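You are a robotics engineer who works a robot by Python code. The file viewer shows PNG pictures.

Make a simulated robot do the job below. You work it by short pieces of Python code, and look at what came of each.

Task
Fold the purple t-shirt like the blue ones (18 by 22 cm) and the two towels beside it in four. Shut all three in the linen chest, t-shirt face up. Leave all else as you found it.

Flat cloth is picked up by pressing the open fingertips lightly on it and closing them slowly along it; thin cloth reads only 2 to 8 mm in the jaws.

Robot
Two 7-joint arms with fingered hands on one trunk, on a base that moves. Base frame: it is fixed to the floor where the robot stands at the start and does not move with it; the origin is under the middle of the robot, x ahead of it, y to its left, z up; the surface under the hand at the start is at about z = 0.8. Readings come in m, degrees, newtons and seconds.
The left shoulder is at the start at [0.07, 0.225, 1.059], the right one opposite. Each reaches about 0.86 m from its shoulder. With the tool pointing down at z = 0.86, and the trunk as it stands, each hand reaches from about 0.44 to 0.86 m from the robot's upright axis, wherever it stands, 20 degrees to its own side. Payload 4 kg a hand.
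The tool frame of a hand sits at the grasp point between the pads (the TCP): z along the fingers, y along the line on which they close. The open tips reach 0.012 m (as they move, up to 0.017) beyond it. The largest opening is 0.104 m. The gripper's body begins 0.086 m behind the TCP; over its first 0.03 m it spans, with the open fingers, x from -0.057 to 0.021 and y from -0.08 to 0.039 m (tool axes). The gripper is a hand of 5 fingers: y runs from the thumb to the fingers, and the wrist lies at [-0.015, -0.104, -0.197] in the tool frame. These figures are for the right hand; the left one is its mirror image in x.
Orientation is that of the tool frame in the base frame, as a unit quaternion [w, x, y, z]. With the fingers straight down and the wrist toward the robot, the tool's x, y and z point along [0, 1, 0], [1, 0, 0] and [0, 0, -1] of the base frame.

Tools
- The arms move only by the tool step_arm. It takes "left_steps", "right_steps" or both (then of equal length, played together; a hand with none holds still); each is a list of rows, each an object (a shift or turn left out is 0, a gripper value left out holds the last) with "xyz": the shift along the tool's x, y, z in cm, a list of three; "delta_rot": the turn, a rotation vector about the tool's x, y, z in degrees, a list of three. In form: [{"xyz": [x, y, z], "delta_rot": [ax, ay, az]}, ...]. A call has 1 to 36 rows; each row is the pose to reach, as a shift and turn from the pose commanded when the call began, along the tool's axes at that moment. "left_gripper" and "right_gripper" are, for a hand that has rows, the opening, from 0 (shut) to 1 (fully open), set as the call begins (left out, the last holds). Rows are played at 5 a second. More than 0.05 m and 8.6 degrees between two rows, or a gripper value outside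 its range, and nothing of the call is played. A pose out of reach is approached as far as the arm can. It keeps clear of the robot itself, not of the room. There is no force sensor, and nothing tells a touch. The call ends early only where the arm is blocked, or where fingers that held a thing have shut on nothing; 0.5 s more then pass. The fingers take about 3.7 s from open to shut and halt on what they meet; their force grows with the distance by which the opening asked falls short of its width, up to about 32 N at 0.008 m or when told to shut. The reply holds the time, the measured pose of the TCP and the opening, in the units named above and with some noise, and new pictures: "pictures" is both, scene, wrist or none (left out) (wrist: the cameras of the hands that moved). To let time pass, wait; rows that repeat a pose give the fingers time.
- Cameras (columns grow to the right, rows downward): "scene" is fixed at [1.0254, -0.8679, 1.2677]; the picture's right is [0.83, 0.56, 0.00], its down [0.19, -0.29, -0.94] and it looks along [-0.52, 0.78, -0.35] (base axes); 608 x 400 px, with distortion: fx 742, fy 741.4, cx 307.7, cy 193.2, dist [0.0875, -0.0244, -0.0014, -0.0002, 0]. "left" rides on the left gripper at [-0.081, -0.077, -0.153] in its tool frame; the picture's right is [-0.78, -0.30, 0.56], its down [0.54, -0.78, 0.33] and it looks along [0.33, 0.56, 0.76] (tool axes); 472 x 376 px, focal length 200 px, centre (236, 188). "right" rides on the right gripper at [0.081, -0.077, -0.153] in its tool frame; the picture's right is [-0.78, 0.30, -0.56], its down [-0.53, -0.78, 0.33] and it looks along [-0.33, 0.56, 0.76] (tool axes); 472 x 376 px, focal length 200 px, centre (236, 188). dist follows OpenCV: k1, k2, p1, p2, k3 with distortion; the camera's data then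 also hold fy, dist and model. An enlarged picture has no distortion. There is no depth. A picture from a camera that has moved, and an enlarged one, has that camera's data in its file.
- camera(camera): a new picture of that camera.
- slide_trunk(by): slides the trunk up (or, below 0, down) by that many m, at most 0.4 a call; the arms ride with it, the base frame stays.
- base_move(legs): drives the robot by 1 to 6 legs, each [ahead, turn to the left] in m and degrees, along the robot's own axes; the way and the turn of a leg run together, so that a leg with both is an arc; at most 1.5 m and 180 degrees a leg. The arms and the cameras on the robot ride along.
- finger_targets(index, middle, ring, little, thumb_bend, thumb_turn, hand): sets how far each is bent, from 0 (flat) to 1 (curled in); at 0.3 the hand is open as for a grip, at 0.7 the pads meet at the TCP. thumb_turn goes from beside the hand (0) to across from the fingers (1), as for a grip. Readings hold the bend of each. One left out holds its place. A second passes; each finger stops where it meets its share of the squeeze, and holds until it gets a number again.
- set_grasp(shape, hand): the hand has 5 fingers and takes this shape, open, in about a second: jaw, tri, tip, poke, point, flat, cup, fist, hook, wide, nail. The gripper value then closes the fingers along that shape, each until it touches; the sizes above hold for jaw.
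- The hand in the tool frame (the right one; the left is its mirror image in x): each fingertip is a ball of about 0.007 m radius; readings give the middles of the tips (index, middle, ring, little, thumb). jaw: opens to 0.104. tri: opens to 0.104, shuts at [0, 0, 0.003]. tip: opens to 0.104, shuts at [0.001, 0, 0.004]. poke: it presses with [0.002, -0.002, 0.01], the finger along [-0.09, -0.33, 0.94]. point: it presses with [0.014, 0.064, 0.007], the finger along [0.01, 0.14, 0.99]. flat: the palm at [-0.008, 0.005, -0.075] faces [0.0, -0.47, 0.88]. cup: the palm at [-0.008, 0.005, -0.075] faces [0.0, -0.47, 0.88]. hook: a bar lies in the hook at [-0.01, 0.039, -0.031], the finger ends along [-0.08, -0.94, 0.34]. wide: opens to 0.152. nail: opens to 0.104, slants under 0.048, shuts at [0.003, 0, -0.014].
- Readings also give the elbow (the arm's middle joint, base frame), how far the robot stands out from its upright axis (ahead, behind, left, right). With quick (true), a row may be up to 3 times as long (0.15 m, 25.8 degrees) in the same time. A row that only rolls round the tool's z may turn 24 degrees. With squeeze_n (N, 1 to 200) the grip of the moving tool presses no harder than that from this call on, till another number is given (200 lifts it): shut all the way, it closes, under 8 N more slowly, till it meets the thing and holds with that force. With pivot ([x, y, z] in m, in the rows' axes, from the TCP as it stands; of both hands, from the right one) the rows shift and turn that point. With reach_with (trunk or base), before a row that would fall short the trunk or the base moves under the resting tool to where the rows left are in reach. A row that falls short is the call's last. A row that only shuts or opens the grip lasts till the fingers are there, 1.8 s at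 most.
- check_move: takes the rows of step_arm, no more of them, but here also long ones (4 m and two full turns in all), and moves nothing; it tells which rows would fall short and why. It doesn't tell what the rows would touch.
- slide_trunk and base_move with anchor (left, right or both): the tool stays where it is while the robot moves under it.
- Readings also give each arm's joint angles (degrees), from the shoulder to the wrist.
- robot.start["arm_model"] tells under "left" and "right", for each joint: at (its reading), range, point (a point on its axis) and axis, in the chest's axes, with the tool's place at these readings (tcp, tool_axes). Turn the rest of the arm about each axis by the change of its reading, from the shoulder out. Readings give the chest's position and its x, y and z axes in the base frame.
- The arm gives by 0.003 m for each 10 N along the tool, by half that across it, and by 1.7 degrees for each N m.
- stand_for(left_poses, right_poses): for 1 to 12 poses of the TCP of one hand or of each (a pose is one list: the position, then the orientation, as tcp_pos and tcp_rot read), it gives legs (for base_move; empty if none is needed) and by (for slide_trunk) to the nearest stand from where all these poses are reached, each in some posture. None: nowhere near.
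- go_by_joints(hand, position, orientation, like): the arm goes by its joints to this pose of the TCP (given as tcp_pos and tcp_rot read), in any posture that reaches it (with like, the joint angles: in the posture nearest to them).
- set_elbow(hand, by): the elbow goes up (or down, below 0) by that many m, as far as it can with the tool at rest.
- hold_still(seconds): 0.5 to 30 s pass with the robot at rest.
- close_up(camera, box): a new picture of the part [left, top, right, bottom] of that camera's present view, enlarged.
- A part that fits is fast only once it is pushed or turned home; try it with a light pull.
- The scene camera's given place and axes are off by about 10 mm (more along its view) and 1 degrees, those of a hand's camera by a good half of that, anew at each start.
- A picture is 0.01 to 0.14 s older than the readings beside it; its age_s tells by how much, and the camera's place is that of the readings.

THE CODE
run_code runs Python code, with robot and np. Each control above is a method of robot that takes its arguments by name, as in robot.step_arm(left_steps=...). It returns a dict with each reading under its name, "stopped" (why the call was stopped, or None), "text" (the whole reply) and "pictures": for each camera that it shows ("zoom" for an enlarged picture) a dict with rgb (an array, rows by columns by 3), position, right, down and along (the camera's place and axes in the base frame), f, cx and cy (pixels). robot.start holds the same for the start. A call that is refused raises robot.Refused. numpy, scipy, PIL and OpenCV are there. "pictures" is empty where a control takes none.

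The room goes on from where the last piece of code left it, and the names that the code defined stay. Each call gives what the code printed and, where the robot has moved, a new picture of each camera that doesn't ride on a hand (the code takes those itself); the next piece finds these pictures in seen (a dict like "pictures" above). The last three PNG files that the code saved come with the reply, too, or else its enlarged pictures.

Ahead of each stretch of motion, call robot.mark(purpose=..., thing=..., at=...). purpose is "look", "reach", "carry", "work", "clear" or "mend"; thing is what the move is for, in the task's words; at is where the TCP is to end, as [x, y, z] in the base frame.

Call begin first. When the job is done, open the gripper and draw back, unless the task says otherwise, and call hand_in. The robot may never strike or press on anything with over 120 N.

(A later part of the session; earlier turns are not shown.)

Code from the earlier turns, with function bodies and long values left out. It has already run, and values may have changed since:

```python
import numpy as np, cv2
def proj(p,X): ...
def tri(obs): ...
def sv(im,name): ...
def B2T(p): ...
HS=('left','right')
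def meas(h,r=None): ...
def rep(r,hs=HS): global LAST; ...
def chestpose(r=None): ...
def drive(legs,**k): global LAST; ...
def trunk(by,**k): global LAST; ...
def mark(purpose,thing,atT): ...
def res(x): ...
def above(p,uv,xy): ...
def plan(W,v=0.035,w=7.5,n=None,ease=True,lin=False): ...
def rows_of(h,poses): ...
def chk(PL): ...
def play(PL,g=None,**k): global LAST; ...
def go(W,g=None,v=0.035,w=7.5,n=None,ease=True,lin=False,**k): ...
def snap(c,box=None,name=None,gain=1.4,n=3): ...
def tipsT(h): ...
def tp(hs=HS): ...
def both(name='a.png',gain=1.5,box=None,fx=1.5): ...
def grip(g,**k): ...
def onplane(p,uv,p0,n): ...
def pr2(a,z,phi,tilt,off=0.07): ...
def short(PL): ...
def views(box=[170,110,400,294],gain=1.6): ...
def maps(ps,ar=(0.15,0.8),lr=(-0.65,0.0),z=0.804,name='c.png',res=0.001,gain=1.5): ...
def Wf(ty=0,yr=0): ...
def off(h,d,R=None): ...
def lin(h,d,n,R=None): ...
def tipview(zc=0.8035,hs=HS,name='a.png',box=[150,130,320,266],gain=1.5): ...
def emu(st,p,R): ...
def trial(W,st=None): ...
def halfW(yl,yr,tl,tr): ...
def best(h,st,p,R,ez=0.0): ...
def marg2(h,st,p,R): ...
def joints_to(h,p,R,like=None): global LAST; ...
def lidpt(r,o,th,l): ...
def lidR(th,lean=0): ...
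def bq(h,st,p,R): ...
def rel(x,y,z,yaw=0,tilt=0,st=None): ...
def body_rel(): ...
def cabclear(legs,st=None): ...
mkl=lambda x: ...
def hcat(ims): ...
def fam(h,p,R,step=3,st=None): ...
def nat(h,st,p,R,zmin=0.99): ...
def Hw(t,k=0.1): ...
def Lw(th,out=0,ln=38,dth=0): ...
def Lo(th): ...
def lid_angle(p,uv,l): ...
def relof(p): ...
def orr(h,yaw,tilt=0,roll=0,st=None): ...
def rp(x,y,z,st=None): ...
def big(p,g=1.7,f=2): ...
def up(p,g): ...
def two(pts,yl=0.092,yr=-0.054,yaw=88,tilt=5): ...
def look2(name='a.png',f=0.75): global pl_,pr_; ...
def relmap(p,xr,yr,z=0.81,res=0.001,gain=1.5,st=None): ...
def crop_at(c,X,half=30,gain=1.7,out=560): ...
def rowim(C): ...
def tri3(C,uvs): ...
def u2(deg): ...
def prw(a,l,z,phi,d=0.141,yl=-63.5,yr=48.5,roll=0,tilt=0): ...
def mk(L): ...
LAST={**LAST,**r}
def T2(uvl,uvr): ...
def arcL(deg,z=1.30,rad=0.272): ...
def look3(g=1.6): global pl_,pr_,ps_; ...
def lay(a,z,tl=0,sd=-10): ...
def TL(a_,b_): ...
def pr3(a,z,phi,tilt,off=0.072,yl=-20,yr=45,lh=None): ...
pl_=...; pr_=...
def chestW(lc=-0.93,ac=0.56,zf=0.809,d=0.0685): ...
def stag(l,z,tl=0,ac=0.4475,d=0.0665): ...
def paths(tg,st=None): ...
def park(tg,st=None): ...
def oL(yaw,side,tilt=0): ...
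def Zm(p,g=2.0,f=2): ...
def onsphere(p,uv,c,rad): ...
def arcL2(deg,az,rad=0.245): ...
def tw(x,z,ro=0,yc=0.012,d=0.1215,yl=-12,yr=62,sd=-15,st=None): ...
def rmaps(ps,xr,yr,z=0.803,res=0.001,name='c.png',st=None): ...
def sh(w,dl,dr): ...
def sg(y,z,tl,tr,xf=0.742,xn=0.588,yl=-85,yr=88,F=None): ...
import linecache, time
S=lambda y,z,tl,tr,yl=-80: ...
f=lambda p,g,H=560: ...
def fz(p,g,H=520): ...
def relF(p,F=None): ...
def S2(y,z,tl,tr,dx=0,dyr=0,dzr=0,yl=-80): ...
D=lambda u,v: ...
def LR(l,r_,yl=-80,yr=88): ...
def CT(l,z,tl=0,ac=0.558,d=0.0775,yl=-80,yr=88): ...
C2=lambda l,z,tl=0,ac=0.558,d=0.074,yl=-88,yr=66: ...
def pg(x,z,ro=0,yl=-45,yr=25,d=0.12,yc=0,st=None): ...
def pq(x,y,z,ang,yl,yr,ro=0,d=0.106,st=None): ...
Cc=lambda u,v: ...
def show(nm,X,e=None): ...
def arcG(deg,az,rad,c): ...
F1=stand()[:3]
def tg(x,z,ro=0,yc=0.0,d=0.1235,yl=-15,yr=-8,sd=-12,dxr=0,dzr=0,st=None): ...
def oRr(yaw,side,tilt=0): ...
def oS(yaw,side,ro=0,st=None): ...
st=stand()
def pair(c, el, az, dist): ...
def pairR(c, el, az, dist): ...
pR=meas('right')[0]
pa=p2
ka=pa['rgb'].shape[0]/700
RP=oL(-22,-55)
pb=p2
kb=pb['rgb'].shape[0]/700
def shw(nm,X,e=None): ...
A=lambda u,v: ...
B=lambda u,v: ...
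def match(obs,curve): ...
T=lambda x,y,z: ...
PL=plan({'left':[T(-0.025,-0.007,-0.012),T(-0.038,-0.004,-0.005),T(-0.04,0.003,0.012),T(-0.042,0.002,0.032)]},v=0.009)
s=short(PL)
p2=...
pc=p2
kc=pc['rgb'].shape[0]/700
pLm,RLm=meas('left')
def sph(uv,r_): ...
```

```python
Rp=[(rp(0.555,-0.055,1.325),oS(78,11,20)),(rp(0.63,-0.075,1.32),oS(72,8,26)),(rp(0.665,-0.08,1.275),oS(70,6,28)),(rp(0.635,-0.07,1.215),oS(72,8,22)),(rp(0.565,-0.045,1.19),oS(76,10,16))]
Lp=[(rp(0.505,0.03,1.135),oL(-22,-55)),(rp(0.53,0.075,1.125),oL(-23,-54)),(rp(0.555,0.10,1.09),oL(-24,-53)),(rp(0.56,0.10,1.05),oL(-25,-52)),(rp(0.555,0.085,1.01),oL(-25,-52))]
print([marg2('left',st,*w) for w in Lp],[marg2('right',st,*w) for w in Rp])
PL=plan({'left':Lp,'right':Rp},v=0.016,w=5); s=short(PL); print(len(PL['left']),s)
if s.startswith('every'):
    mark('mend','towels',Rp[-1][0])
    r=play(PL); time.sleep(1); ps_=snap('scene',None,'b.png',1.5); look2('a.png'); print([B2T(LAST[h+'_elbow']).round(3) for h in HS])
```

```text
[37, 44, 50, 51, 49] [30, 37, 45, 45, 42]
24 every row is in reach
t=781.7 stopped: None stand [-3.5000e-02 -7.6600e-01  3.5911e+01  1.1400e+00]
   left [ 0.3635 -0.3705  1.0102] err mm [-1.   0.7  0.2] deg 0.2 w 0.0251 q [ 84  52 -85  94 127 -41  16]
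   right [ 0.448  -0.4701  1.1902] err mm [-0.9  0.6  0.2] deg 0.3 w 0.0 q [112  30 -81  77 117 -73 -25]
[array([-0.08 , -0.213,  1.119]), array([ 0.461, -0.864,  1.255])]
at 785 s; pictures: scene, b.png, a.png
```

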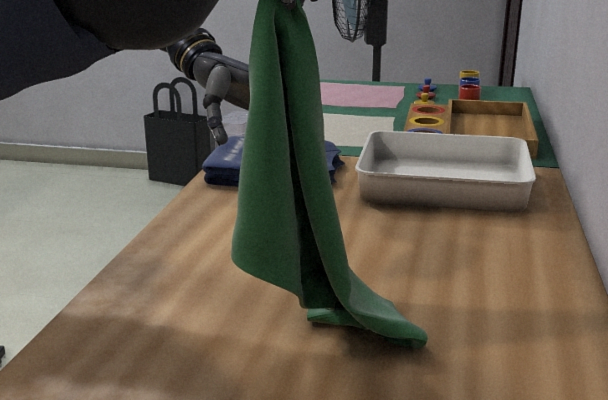

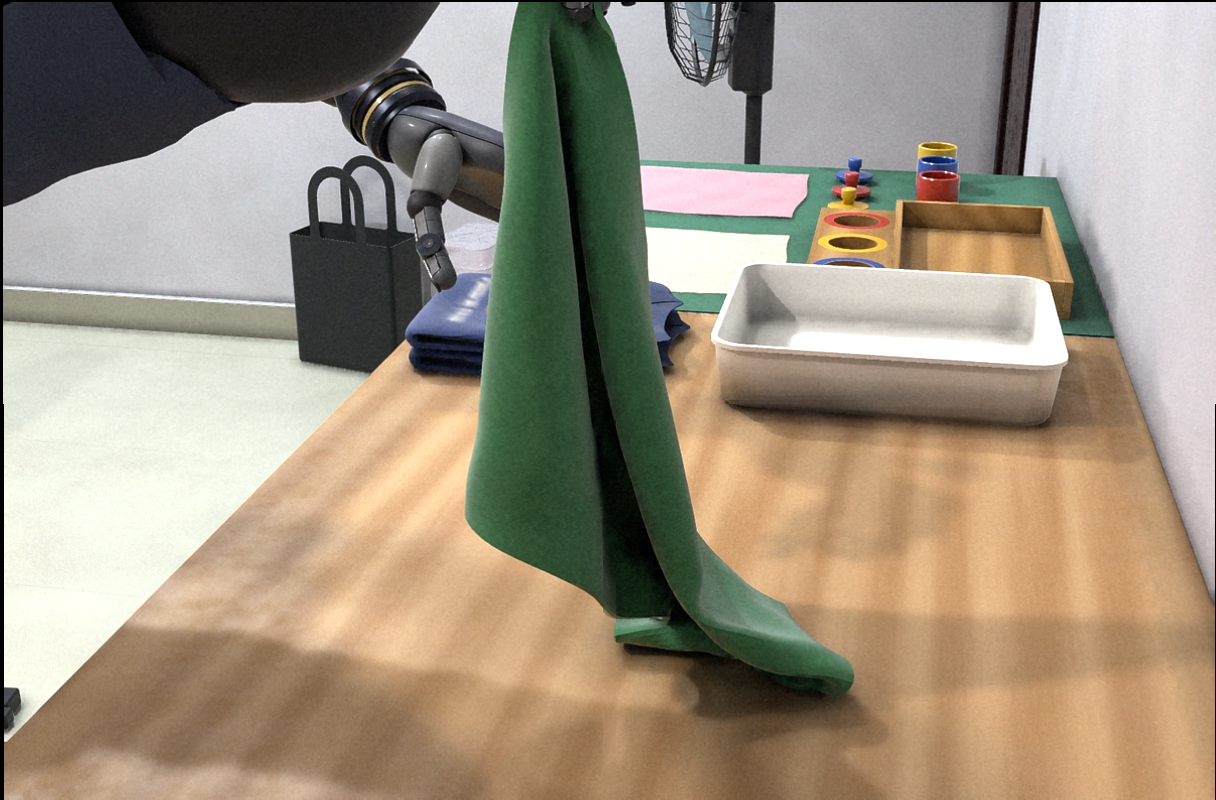

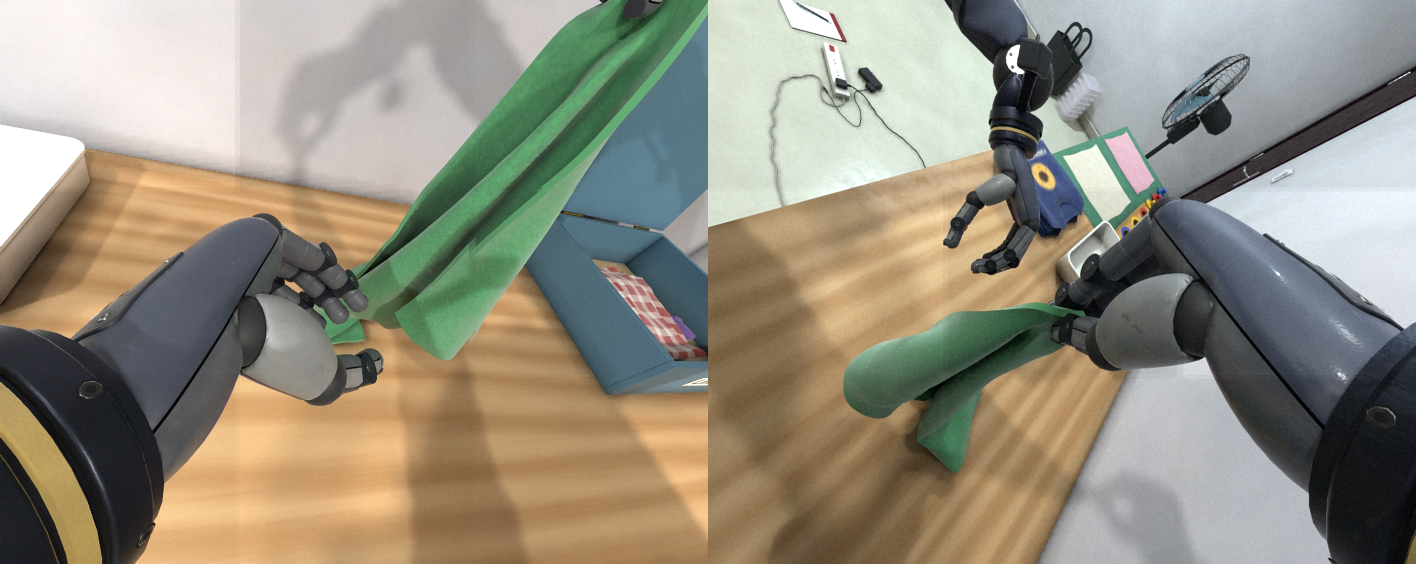

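```python
p2=snap('left',[220,130,360,252]); p3=snap('right',[70,170,210,290])
a=fz(p2,1.7,700); b=fz(p3,2.0,700); print(a.shape); sv(np.hstack([a,b]),'a.png')
pR=meas('right')[0]; pLm,RLm=meas('left')
X=onsphere(pl_,np.array((396,313.))*2,pR,0.262); X=X[np.argmin([x[2] for x in X])]; shw('corner',X)
print((np.array(proj(p3,X))*700/p3['rgb'].shape[0]+[879,0]).round())
```

```text
(700, 879, 3)
corner [ 0.5683 -0.0172  0.9296] tool [0.0095 0.056  0.119 ] None r 0.262
[1356.  368.]
at 785 s; pictures: a.png
```

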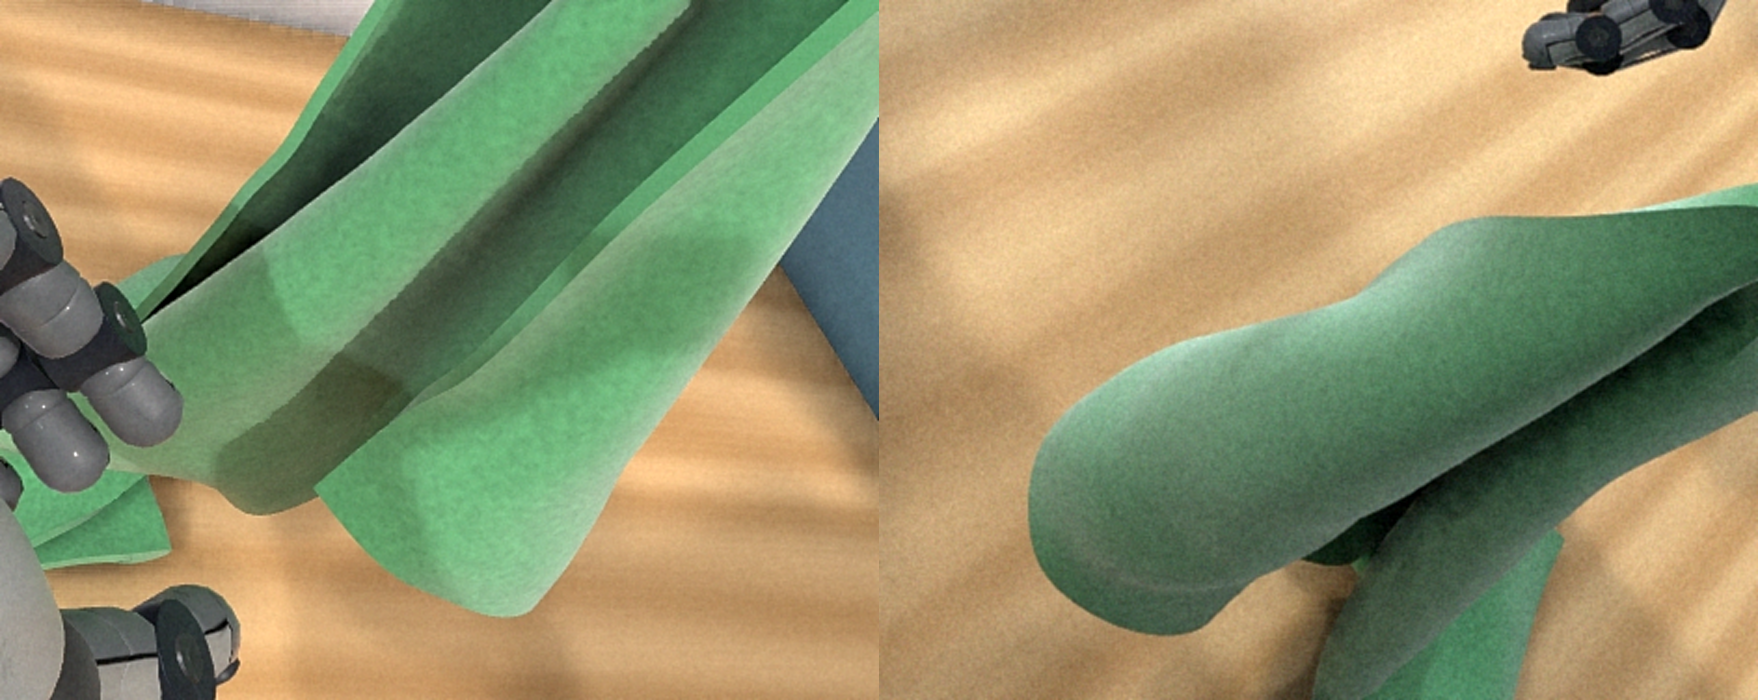

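```python
wr=(rp(0.525,-0.045,1.19),oS(100,4,18)); print(marg2('right',st,*wr))
PL=plan({'right':[wr]},v=0.012,w=4); s=short(PL); print(len(PL['right']),s)
if s.startswith('every'):
    r=play(PL); r=robot.hold_still(seconds=0.8); rep(r)
    p2=snap('left',[230,135,370,257]); p3=snap('right',[70,170,210,290])
    a=fz(p2,1.7,700); b=fz(p3,2.0,700); sv(np.hstack([a,b]),'a.png')
```

```text
37
8 every row is in reach
t=787.2 stopped: None stand [-3.5000e-02 -7.6600e-01  3.5911e+01  1.1400e+00]
   right [ 0.4159 -0.4933  1.19  ] err mm [-0.5  1.1 -0. ] deg 0.3 w 0.0 q [111  29 -76  81 119 -82 -44]
t=788.0 stopped: None stand [-3.5000e-02 -7.6600e-01  3.5911e+01  1.1400e+00]
   left [ 0.3636 -0.3703  1.0102] err mm [-0.9  0.9  0.2] deg 0.2 w 0.0251 q [ 84  52 -85  94 127 -41  16]
   right [ 0.4162 -0.4934  1.1897] err mm [-0.2  1.  -0.3] deg 0.1 w 0.0 q [111  29 -76  81 119 -82 -44]
at 788 s; pictures: scene, a.png
```

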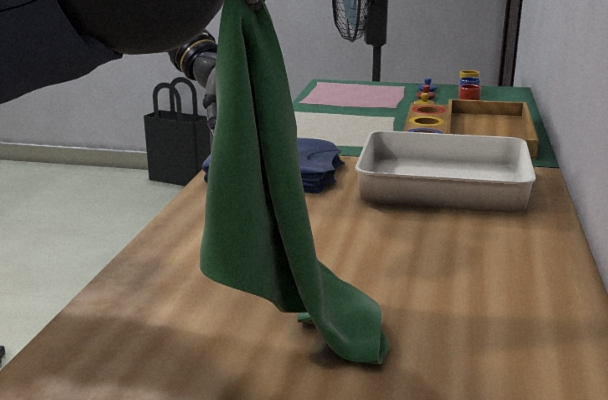

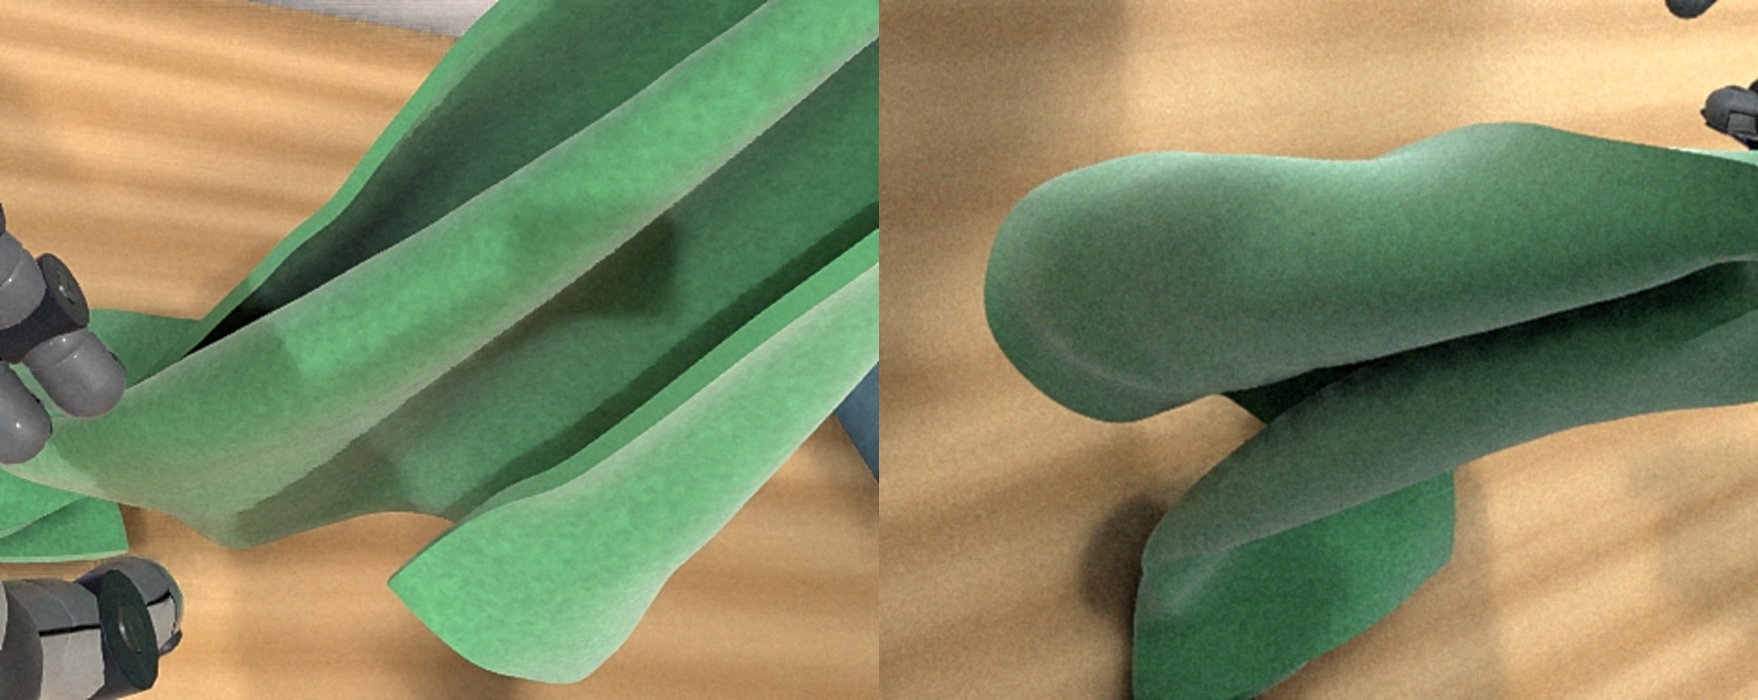

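```python
pa=p2; ka=pa['rgb'].shape[0]/700; pR=meas('right')[0]
X=onsphere(pa,np.array((390,582.))*ka,pR,0.262); X0=X[np.argmin([x[2] for x in X])]; shw('corner',X0)
RP=oL(-38,-55); pre=X0-0.055*RP[:,2]-0.012*RP[:,0]-0.004*RP[:,1]
print(marg2('left',st,pre,RP))
PL=plan({'left':[(pre,RP)]},v=0.018,w=5); s=short(PL); print(relof(pre),len(PL['left']),s)
if s.startswith('every'):
    mark('reach','towels',X0)
    r=play(PL,{'left':0.27})
    p2=snap('left',[200,140,340,252]); sv(fz(p2,1.7,700),'a.png'); print(np.array(proj(p2,X0))*700/p2['rgb'].shape[0])
```

```text
corner [ 0.51   -0.0172  0.9295] tool [-0.0057  0.0034  0.1384] None r 0.262
54
[0.53032959 0.01535305 0.97091709] 7 every row is in reach
t=791.1 stopped: None stand [-3.5000e-02 -7.6600e-01  3.5911e+01  1.1410e+00]
   left [ 0.3845 -0.442   0.9708] err mm [-0.9  0.2 -0.1] deg 0.4 w 0.0274 q [ 77  41 -83  88 132 -45   5]
[339.42755045 570.49307669]
at 791 s; pictures: scene, a.png
```

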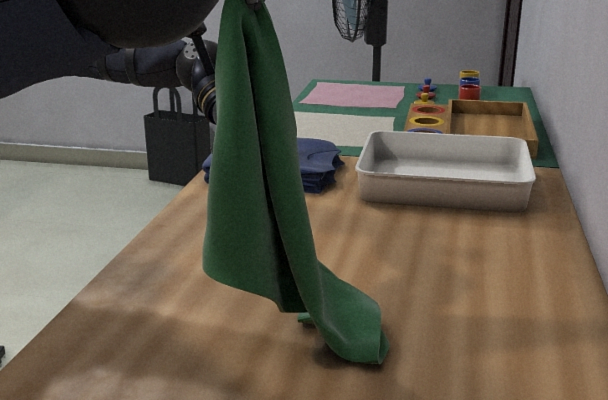

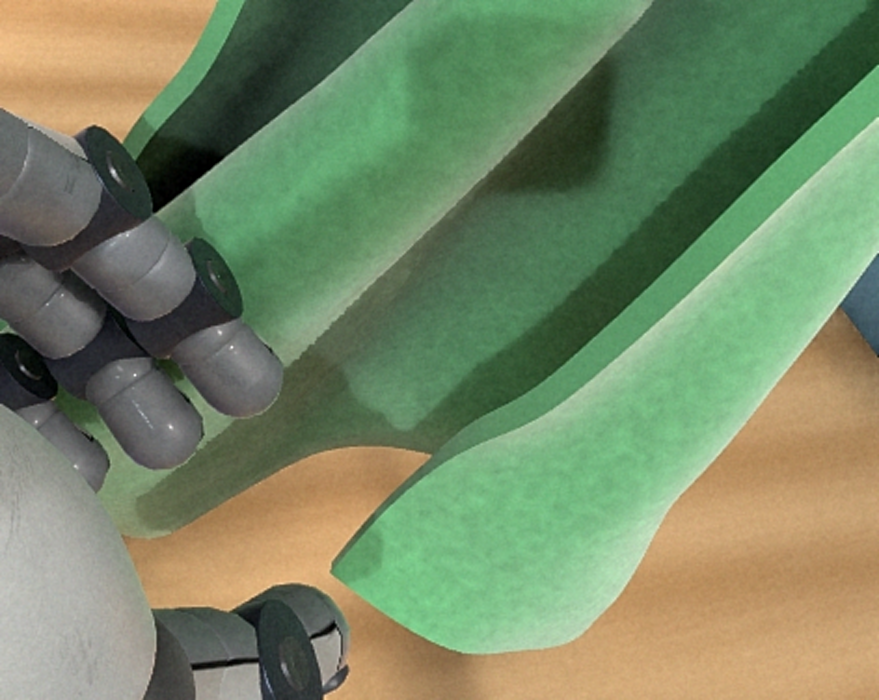

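```python
pb=p2; kb=pb['rgb'].shape[0]/700; pLm,RLm=meas('left')
A=lambda u,v:(pa,np.array([u,v],float)*ka); B=lambda u,v:(pb,np.array([u,v],float)*kb)
shw('corner',*tri([A(390,583),B(333,572)])); shw('sphere',X0)
for uv in [(400,620),(465,652),(560,645)]: shw('bottom',*match(B(*uv),[(390,583),(440,640),(480,667),(570,682),(610,650)]))
for uv in [(385,510),(450,457),(550,410),(650,330),(780,205)]: shw('edge',*match(B(*uv),[(390,583),(430,545),(490,507),(560,485),(650,428),(760,350),(878,265)]))
for uv in [(140,535),(290,365),(460,205)]: shw('lobe near',*match(B(*uv),[(230,547),(260,510),(370,430),(520,320),(680,200),(878,45)]))
```

```text
corner [ 0.5104 -0.012   0.935 ] tool [0.0098 0.0025 0.0484] [0.0006 0.0006] r 0.257
sphere [ 0.5098 -0.0172  0.9295] tool [0.0118 0.0053 0.0551] None r 0.262
bottom [ 0.4939 -0.0257  0.9177] tool [ 0.0119 -0.0019  0.0754] [0.0001 0.0001] r 0.274
bottom [ 0.4788 -0.0342  0.9113] tool [ 0.008  -0.0084  0.0923] [0. 0.] r 0.282
bottom [ 0.4604 -0.0578  0.9036] tool [-0.0028 -0.0083  0.1212] [0.0002 0.0002] r 0.294
edge [ 0.5094 -0.0338  0.9322] tool [0.0019 0.0153 0.0644] [0.0001 0.0001] r 0.258
edge [ 0.5065 -0.0347  0.9543] tool [-0.0176  0.0134  0.0538] [0.0001 0.0001] r 0.236
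edge [ 0.5003 -0.0212  0.9904] tool [-0.0432  0.0001  0.0276] [0.0001 0.0001] r 0.202
edge [ 0.4978 -0.019   1.0154] tool [-0.0636 -0.0033  0.0131] [0.0001 0.0001] r 0.178
edge [ 0.4952 -0.0283  1.0371] tool [-0.0866  0.0002  0.0079] [0.0001 0.0001] r 0.156
lobe near [ 0.5467 -0.0163  0.8975] tool [0.0514 0.0338 0.0541] [0. 0.] r 0.294
lobe near [0.5235 0.0953 1.0872] tool [-0.0616 -0.0543 -0.1145] [0. 0.] r 0.173
lobe near [0.5129 0.2133 1.186 ] tool [-0.093  -0.1361 -0.2415] [0. 0.] r 0.258
at 791 s; pictures: none, as the robot has not moved
```

```python
T=lambda x,y,z:(pLm+RLm@np.array([x,y,z]),RP)
PL=plan({'left':[T(-0.005,0.005,0.025),T(-0.008,0.005,0.048),T(-0.008,0.001,0.066)]},v=0.011); s=short(PL); print(len(PL['left']),s)
if s.startswith('every'):
    r=play(PL)
    p2=snap('left',[180,140,320,252]); p3=snap('right',[70,150,230,280])
    a=fz(p2,1.7,700); b=fz(p3,2.0,700); sv(np.hstack([a,b]),'a.png')
```

```text
8 every row is in reach
t=793.2 stopped: None stand [-3.5000e-02 -7.6600e-01  3.5911e+01  1.1410e+00]
   left [ 0.382  -0.4998  0.9392] err mm [-0.9  0.8 -0.3] deg 0.1 w 0.0274 q [ 75  39 -87  95 126 -35  11]
at 793 s; pictures: scene, a.png
```

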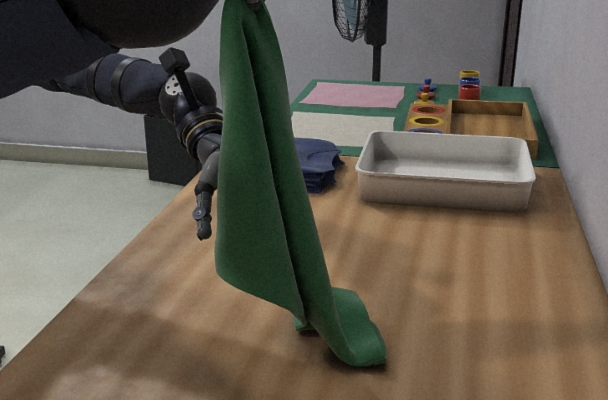

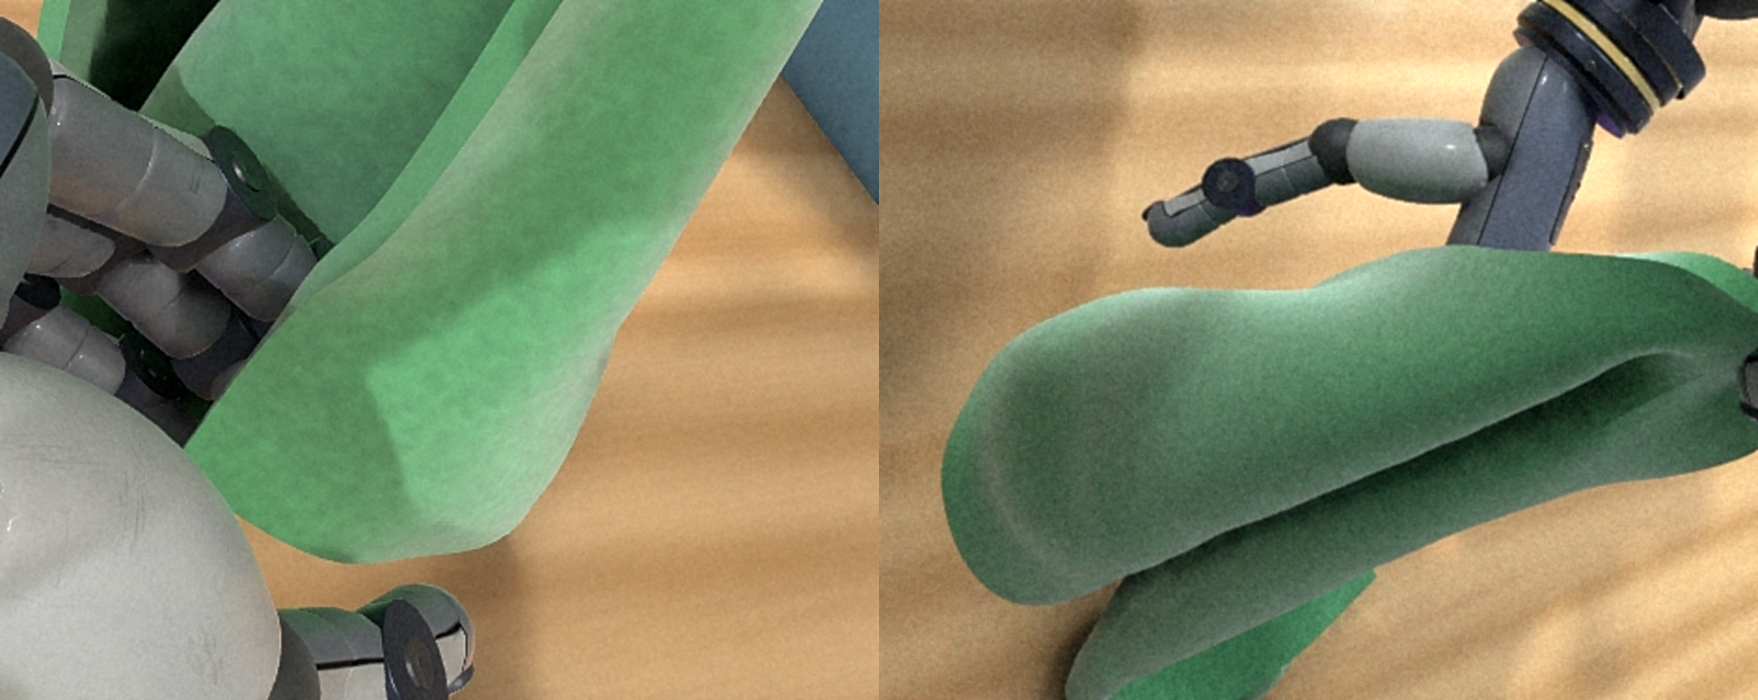

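```python
r=grip({'left':0}); tp(['left'])
print(np.linalg.norm(meas('left')[0]-meas('right')[0]))
K=[(((0.53,-0.06,1.20),68,105,0.245),oS(-34,-48,0),oS(80,6,16)),(((0.56,-0.085,1.23),40,97,0.243),oS(-28,-32,4),oS(50,8,12)),(((0.61,-0.11,1.27),15,92,0.242),oS(-22,-16,8),oS(26,8,12)),(((0.65,-0.121,1.29),0,90,0.242),oS(-20,-6,12),oS(16,6,12))]
W={'left':[],'right':[]}
for a_,Rl_,Rr_ in K:
    l_,r_=pairR(*a_); W['left'].append((l_,Rl_)); W['right'].append((r_,Rr_))
print([marg2('left',st,*w) for w in W['left']],[marg2('right',st,*w) for w in W['right']])
PL=plan(W,v=0.02,w=5); s=short(PL); print(len(PL['left']),s,np.round([np.linalg.norm(a[0]-b[0]) for a,b in zip(PL['left'],PL['right'])],3))
if s.startswith('every'):
    mark('work','towels',W['left'][-1][0])
    r=play(PL); ps_=snap('scene',None,'b.png',1.5); look2('a.png')
```

```text
t=796.0 stopped: None stand [-3.5000e-02 -7.6600e-01  3.5911e+01  1.1410e+00]
   left [ 0.3822 -0.4998  0.9394] err mm [-0.8  0.7 -0.1] deg 0.1 w 0.0 q [ 75  39 -87  95 126 -35  11]
     left tips z [0.9417 0.9286 0.9156 0.9108 0.9368] y [ 0.0074  0.0031 -0.0005  0.0019 -0.0055] [0.65, 0.71, 0.72, 0.72, 0.7, 1.0]
0.2526822114831195
[43, 41, 50, 44] [41, 47, 44, 43]
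25 every row is in reach [0.252 0.249 0.247 0.246 0.245 0.243 0.242 0.241 0.241 0.242 0.243 0.244
 0.244 0.244 0.243 0.243 0.242 0.242 0.242 0.242 0.243 0.242 0.242 0.242
 0.242]
t=801.6 stopped: None stand [-3.5000e-02 -7.6500e-01  3.5911e+01  1.1400e+00]
   left [ 0.42   -0.2854  1.2902] err mm [-0.6  0.9  0.2] deg 0.2 w 0.0 q [126  28 -92  66  99 -71  22]
   right [ 0.5624 -0.4809  1.2898] err mm [-0.2  1.4 -0.2] deg 0.3 w 0.0 q [127  28 -92  67  95 -71  27]
at 805 s; pictures: scene, b.png, a.png
```

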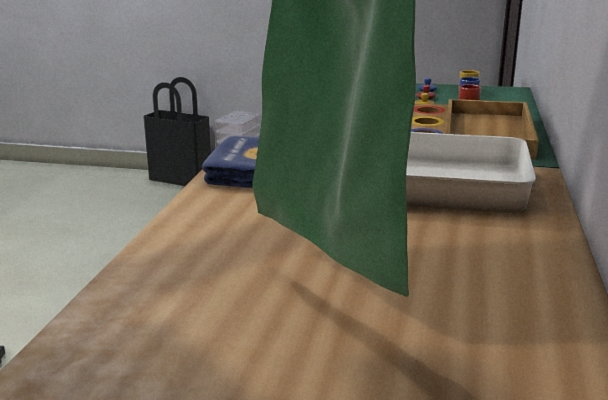

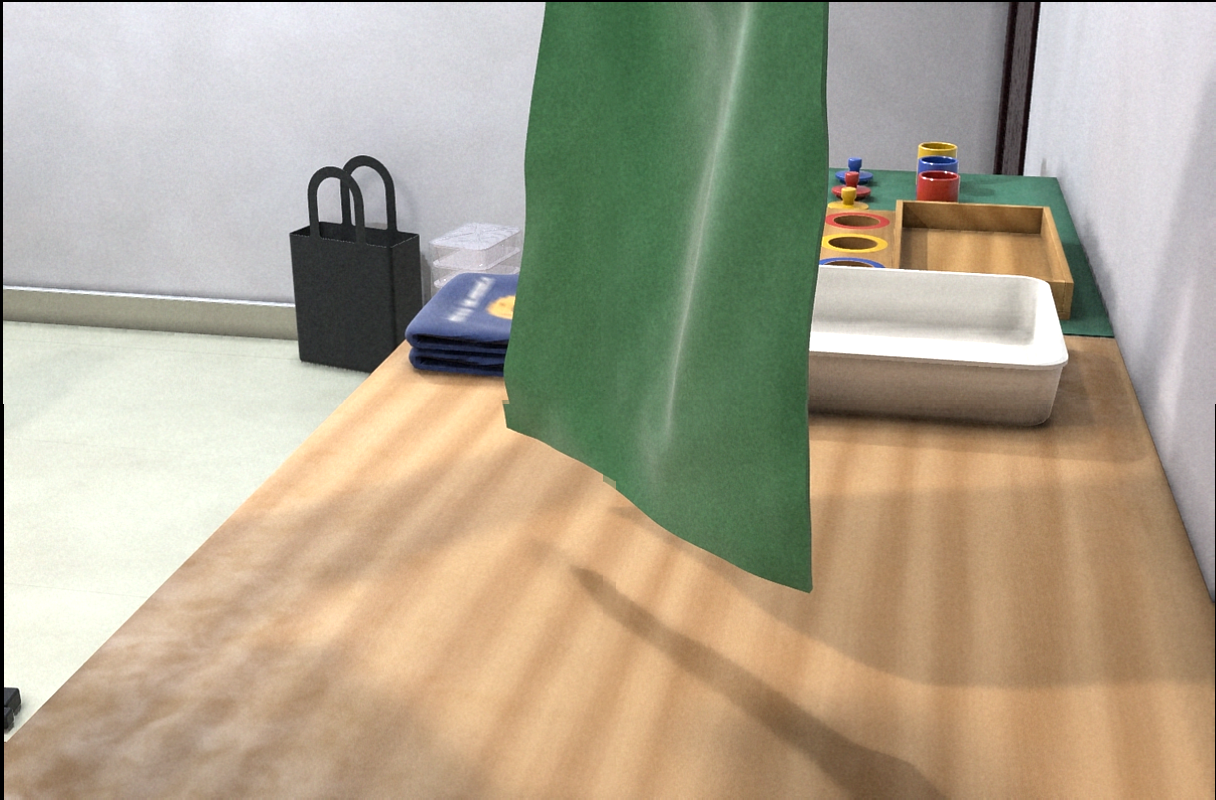

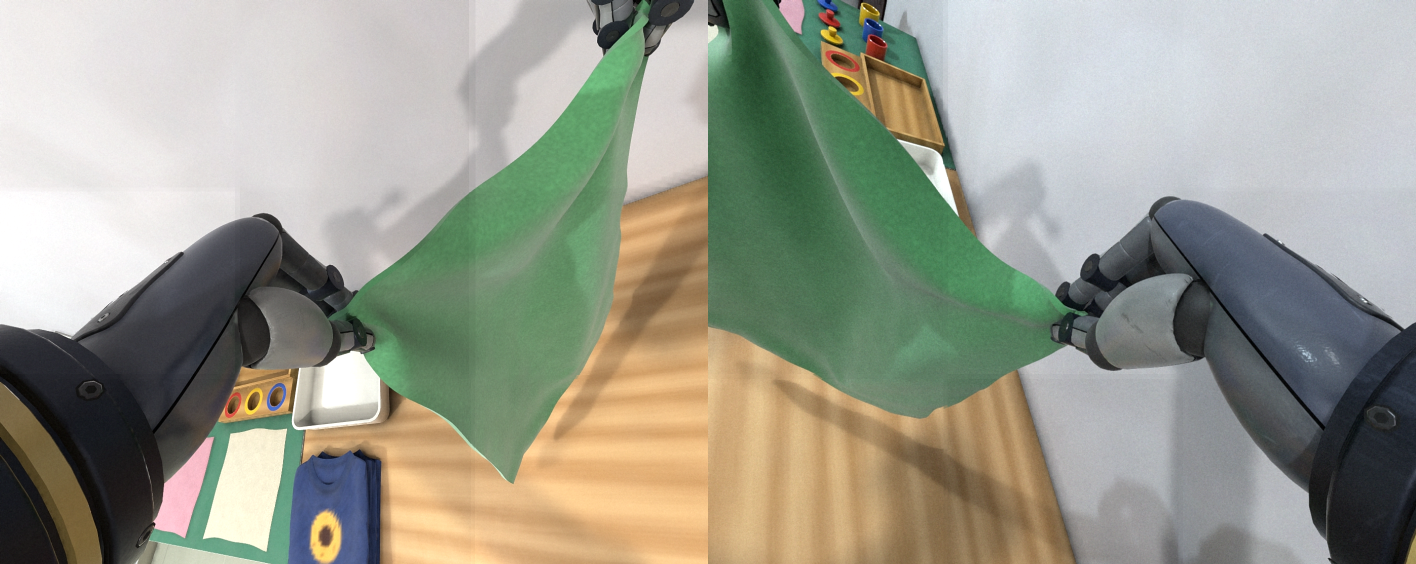

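```python
for nm,o in [('BL',[(pl_,np.array((514,484.))*2),(ps_,np.array((507,428.)))]),('BR',[(pr_,np.array((925-708,417.))*2),(ps_,np.array((811,591.)))])]:
    X,e=tri(o); print(nm,relF(X,F1).round(3),np.round(e,4))
both('a.png',box=[180,160,300,256])
```

```text
BL [0.605 0.168 0.867] [0.0036 0.0036]
BR [ 0.681 -0.125  0.868] [0.0097 0.0097]
at 806 s; pictures: a.png
```

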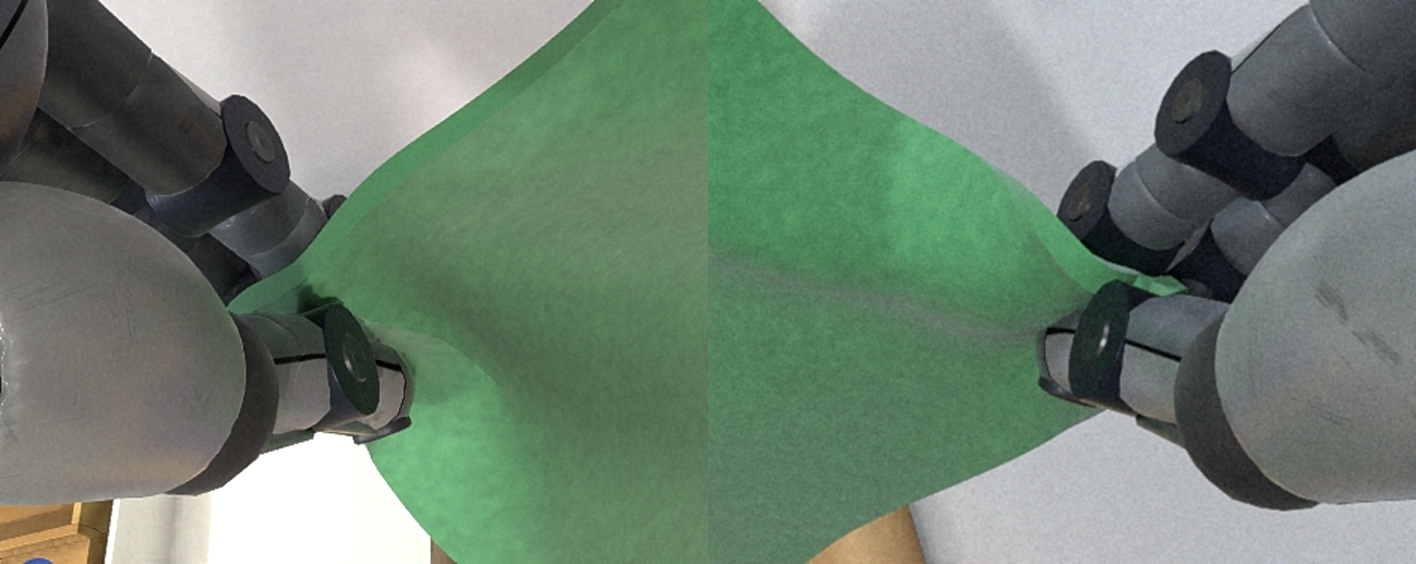

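```python
def tg2(x,z,ro=0,yc=0.0,d=0.1265,yl=-12,yr=10,sl=-2,sr=2,dxr=0,dzr=0):
    return {'left':(rp(x,yc+d,z,F1),oS(yl,sl,ro,F1)),'right':(rp(x+dxr,yc-d,z+dzr,F1),oS(yr,sr,ro,F1))}
L_=[tg2(0.70,1.28,17),tg2(0.732,1.252,20)]
PL=plan(mk(L_),v=0.012,w=4); s=short(PL); print(len(PL['left']),s)
if s.startswith('every'):
    mark('work','towels',tg2(0.478,1.0)['right'][0])
    r=play(PL); ps_=snap('scene',None,'b.png',1.5); look2('a.png')
```

```text
10 every row is in reach
t=808.3 stopped: None stand [-3.5000e-02 -7.6600e-01  3.5911e+01  1.1390e+00]
   left [ 0.4832 -0.2328  1.2516] err mm [-0.7  1.  -0.4] deg 0.3 w 0.0 q [122  24 -99  61  86 -58  30]
   right [ 0.6317 -0.4382  1.2515] err mm [-0.5  0.5 -0.5] deg 0.3 w 0.0 q [122  24 -98  62  83 -59  33]
at 811 s; pictures: scene, b.png, a.png
```

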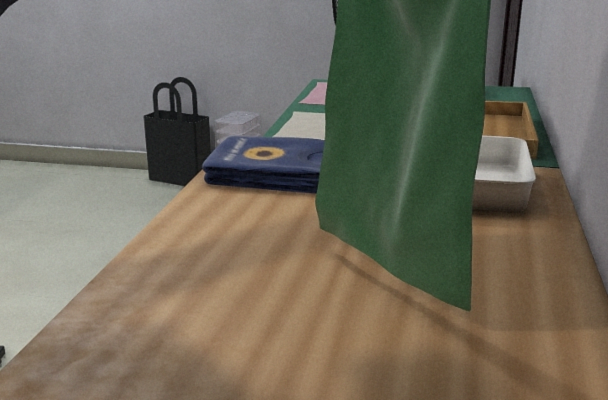

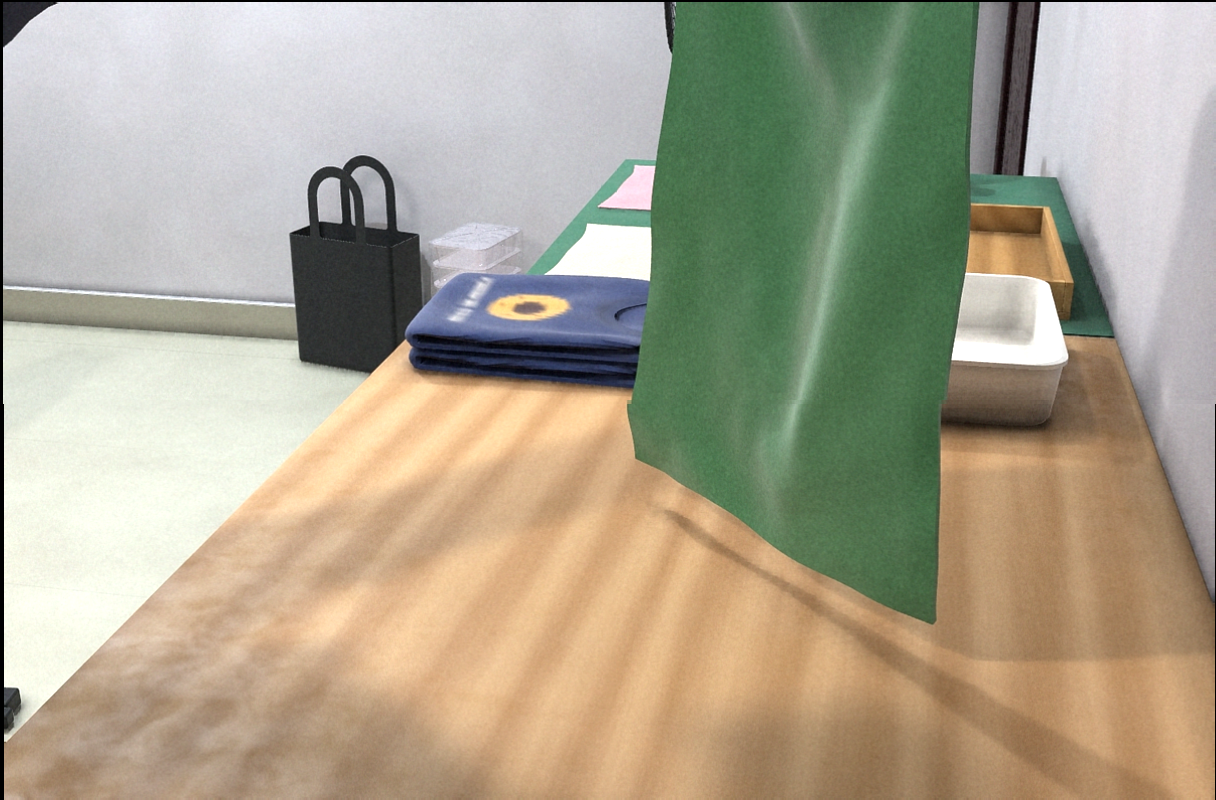

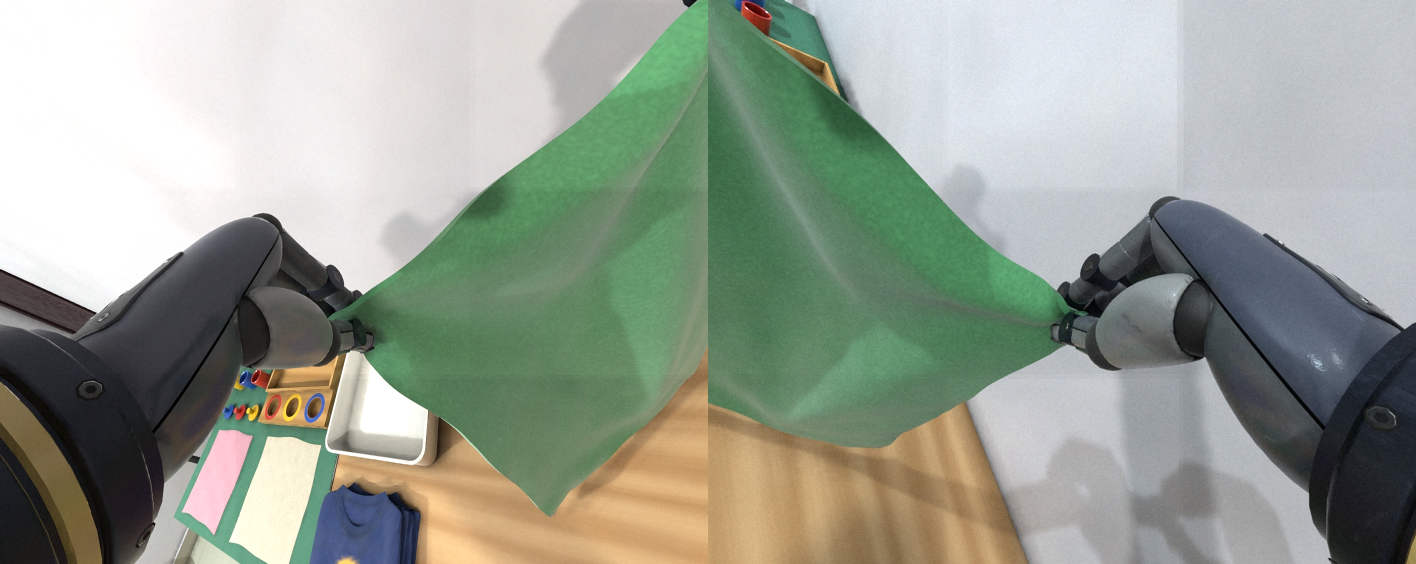

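```python
G=lambda x,z,ro=0,**k: tg2(x,z,ro,d=0.128,**k)
L_=[G(0.712,1.222,17),G(0.675,1.19,12),G(0.605,1.125,3),G(0.53,1.056,-7),G(0.478,1.003,-12)]
PL=plan(mk(L_),v=0.019,w=5); s=short(PL); print(len(PL['left']),s)
if s.startswith('every'):
    r=play(PL); look3(); rmaps([pl_,pr_,ps_],(0.42,0.80),(-0.22,0.24),z=0.805,res=0.0009,st=F1)
```

```text
21 every row is in reach
t=817.0 stopped: None stand [-3.5000e-02 -7.6600e-01  3.5911e+01  1.1400e+00]
   left [ 0.2763 -0.3814  1.0031] err mm [-0.9  0.2  0.1] deg 0.4 w 0.0 q [ 118   46 -109  118   87  -66   63]
   right [ 0.4273 -0.5885  1.0024] err mm [-0.1  0.4 -0.6] deg 0.3 w 0.0 q [ 117   46 -108  118   86  -68   65]
at 818 s; pictures: scene, b.png, a.png, c.png
```

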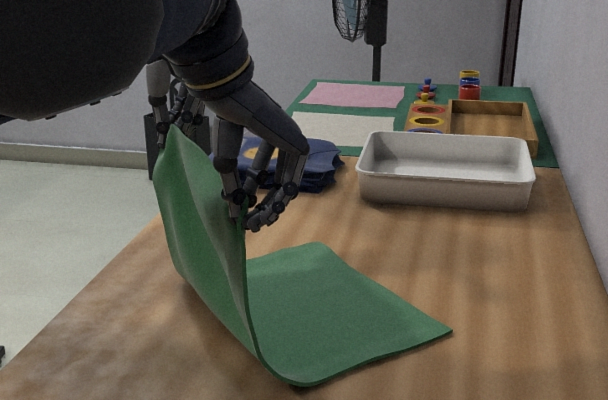

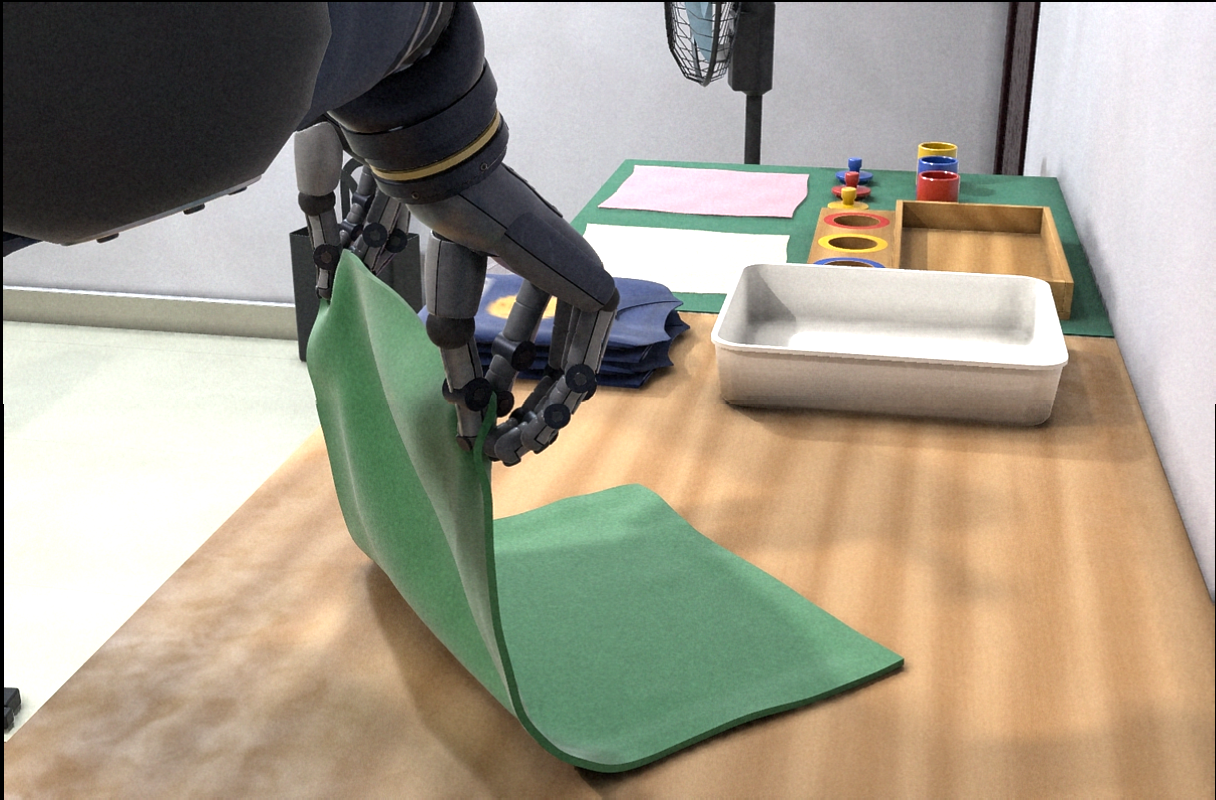

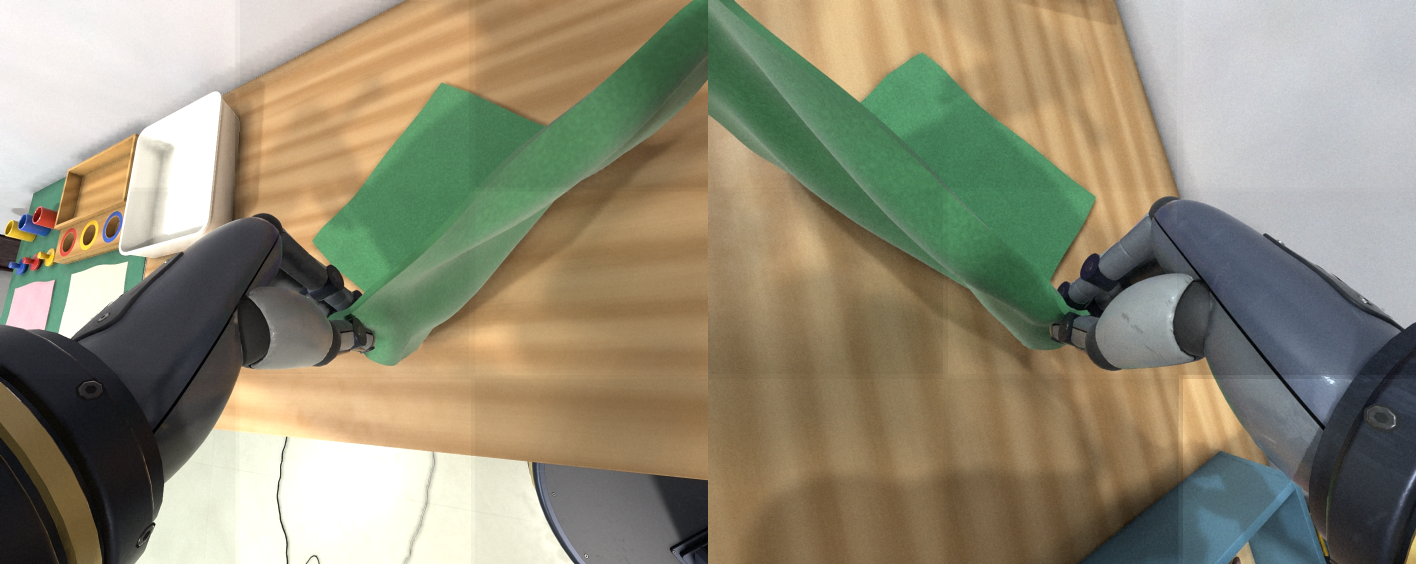

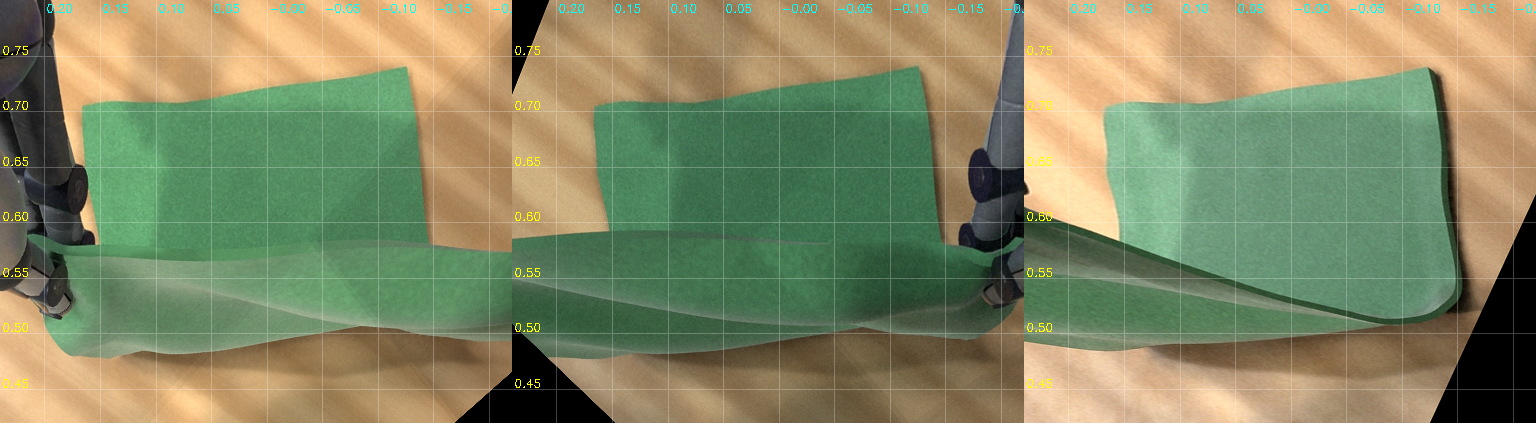

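```python
p1=snap('scene',[265,230,365,290]); p3=snap('right',[100,20,190,90]); p2=snap('left',[195,130,265,200])
sv(np.hstack([fz(p1,1.8,400),fz(p3,2.0,400),fz(p2,1.7,400)]),'a.png')
```

```text
at 818 s; pictures: a.png
```

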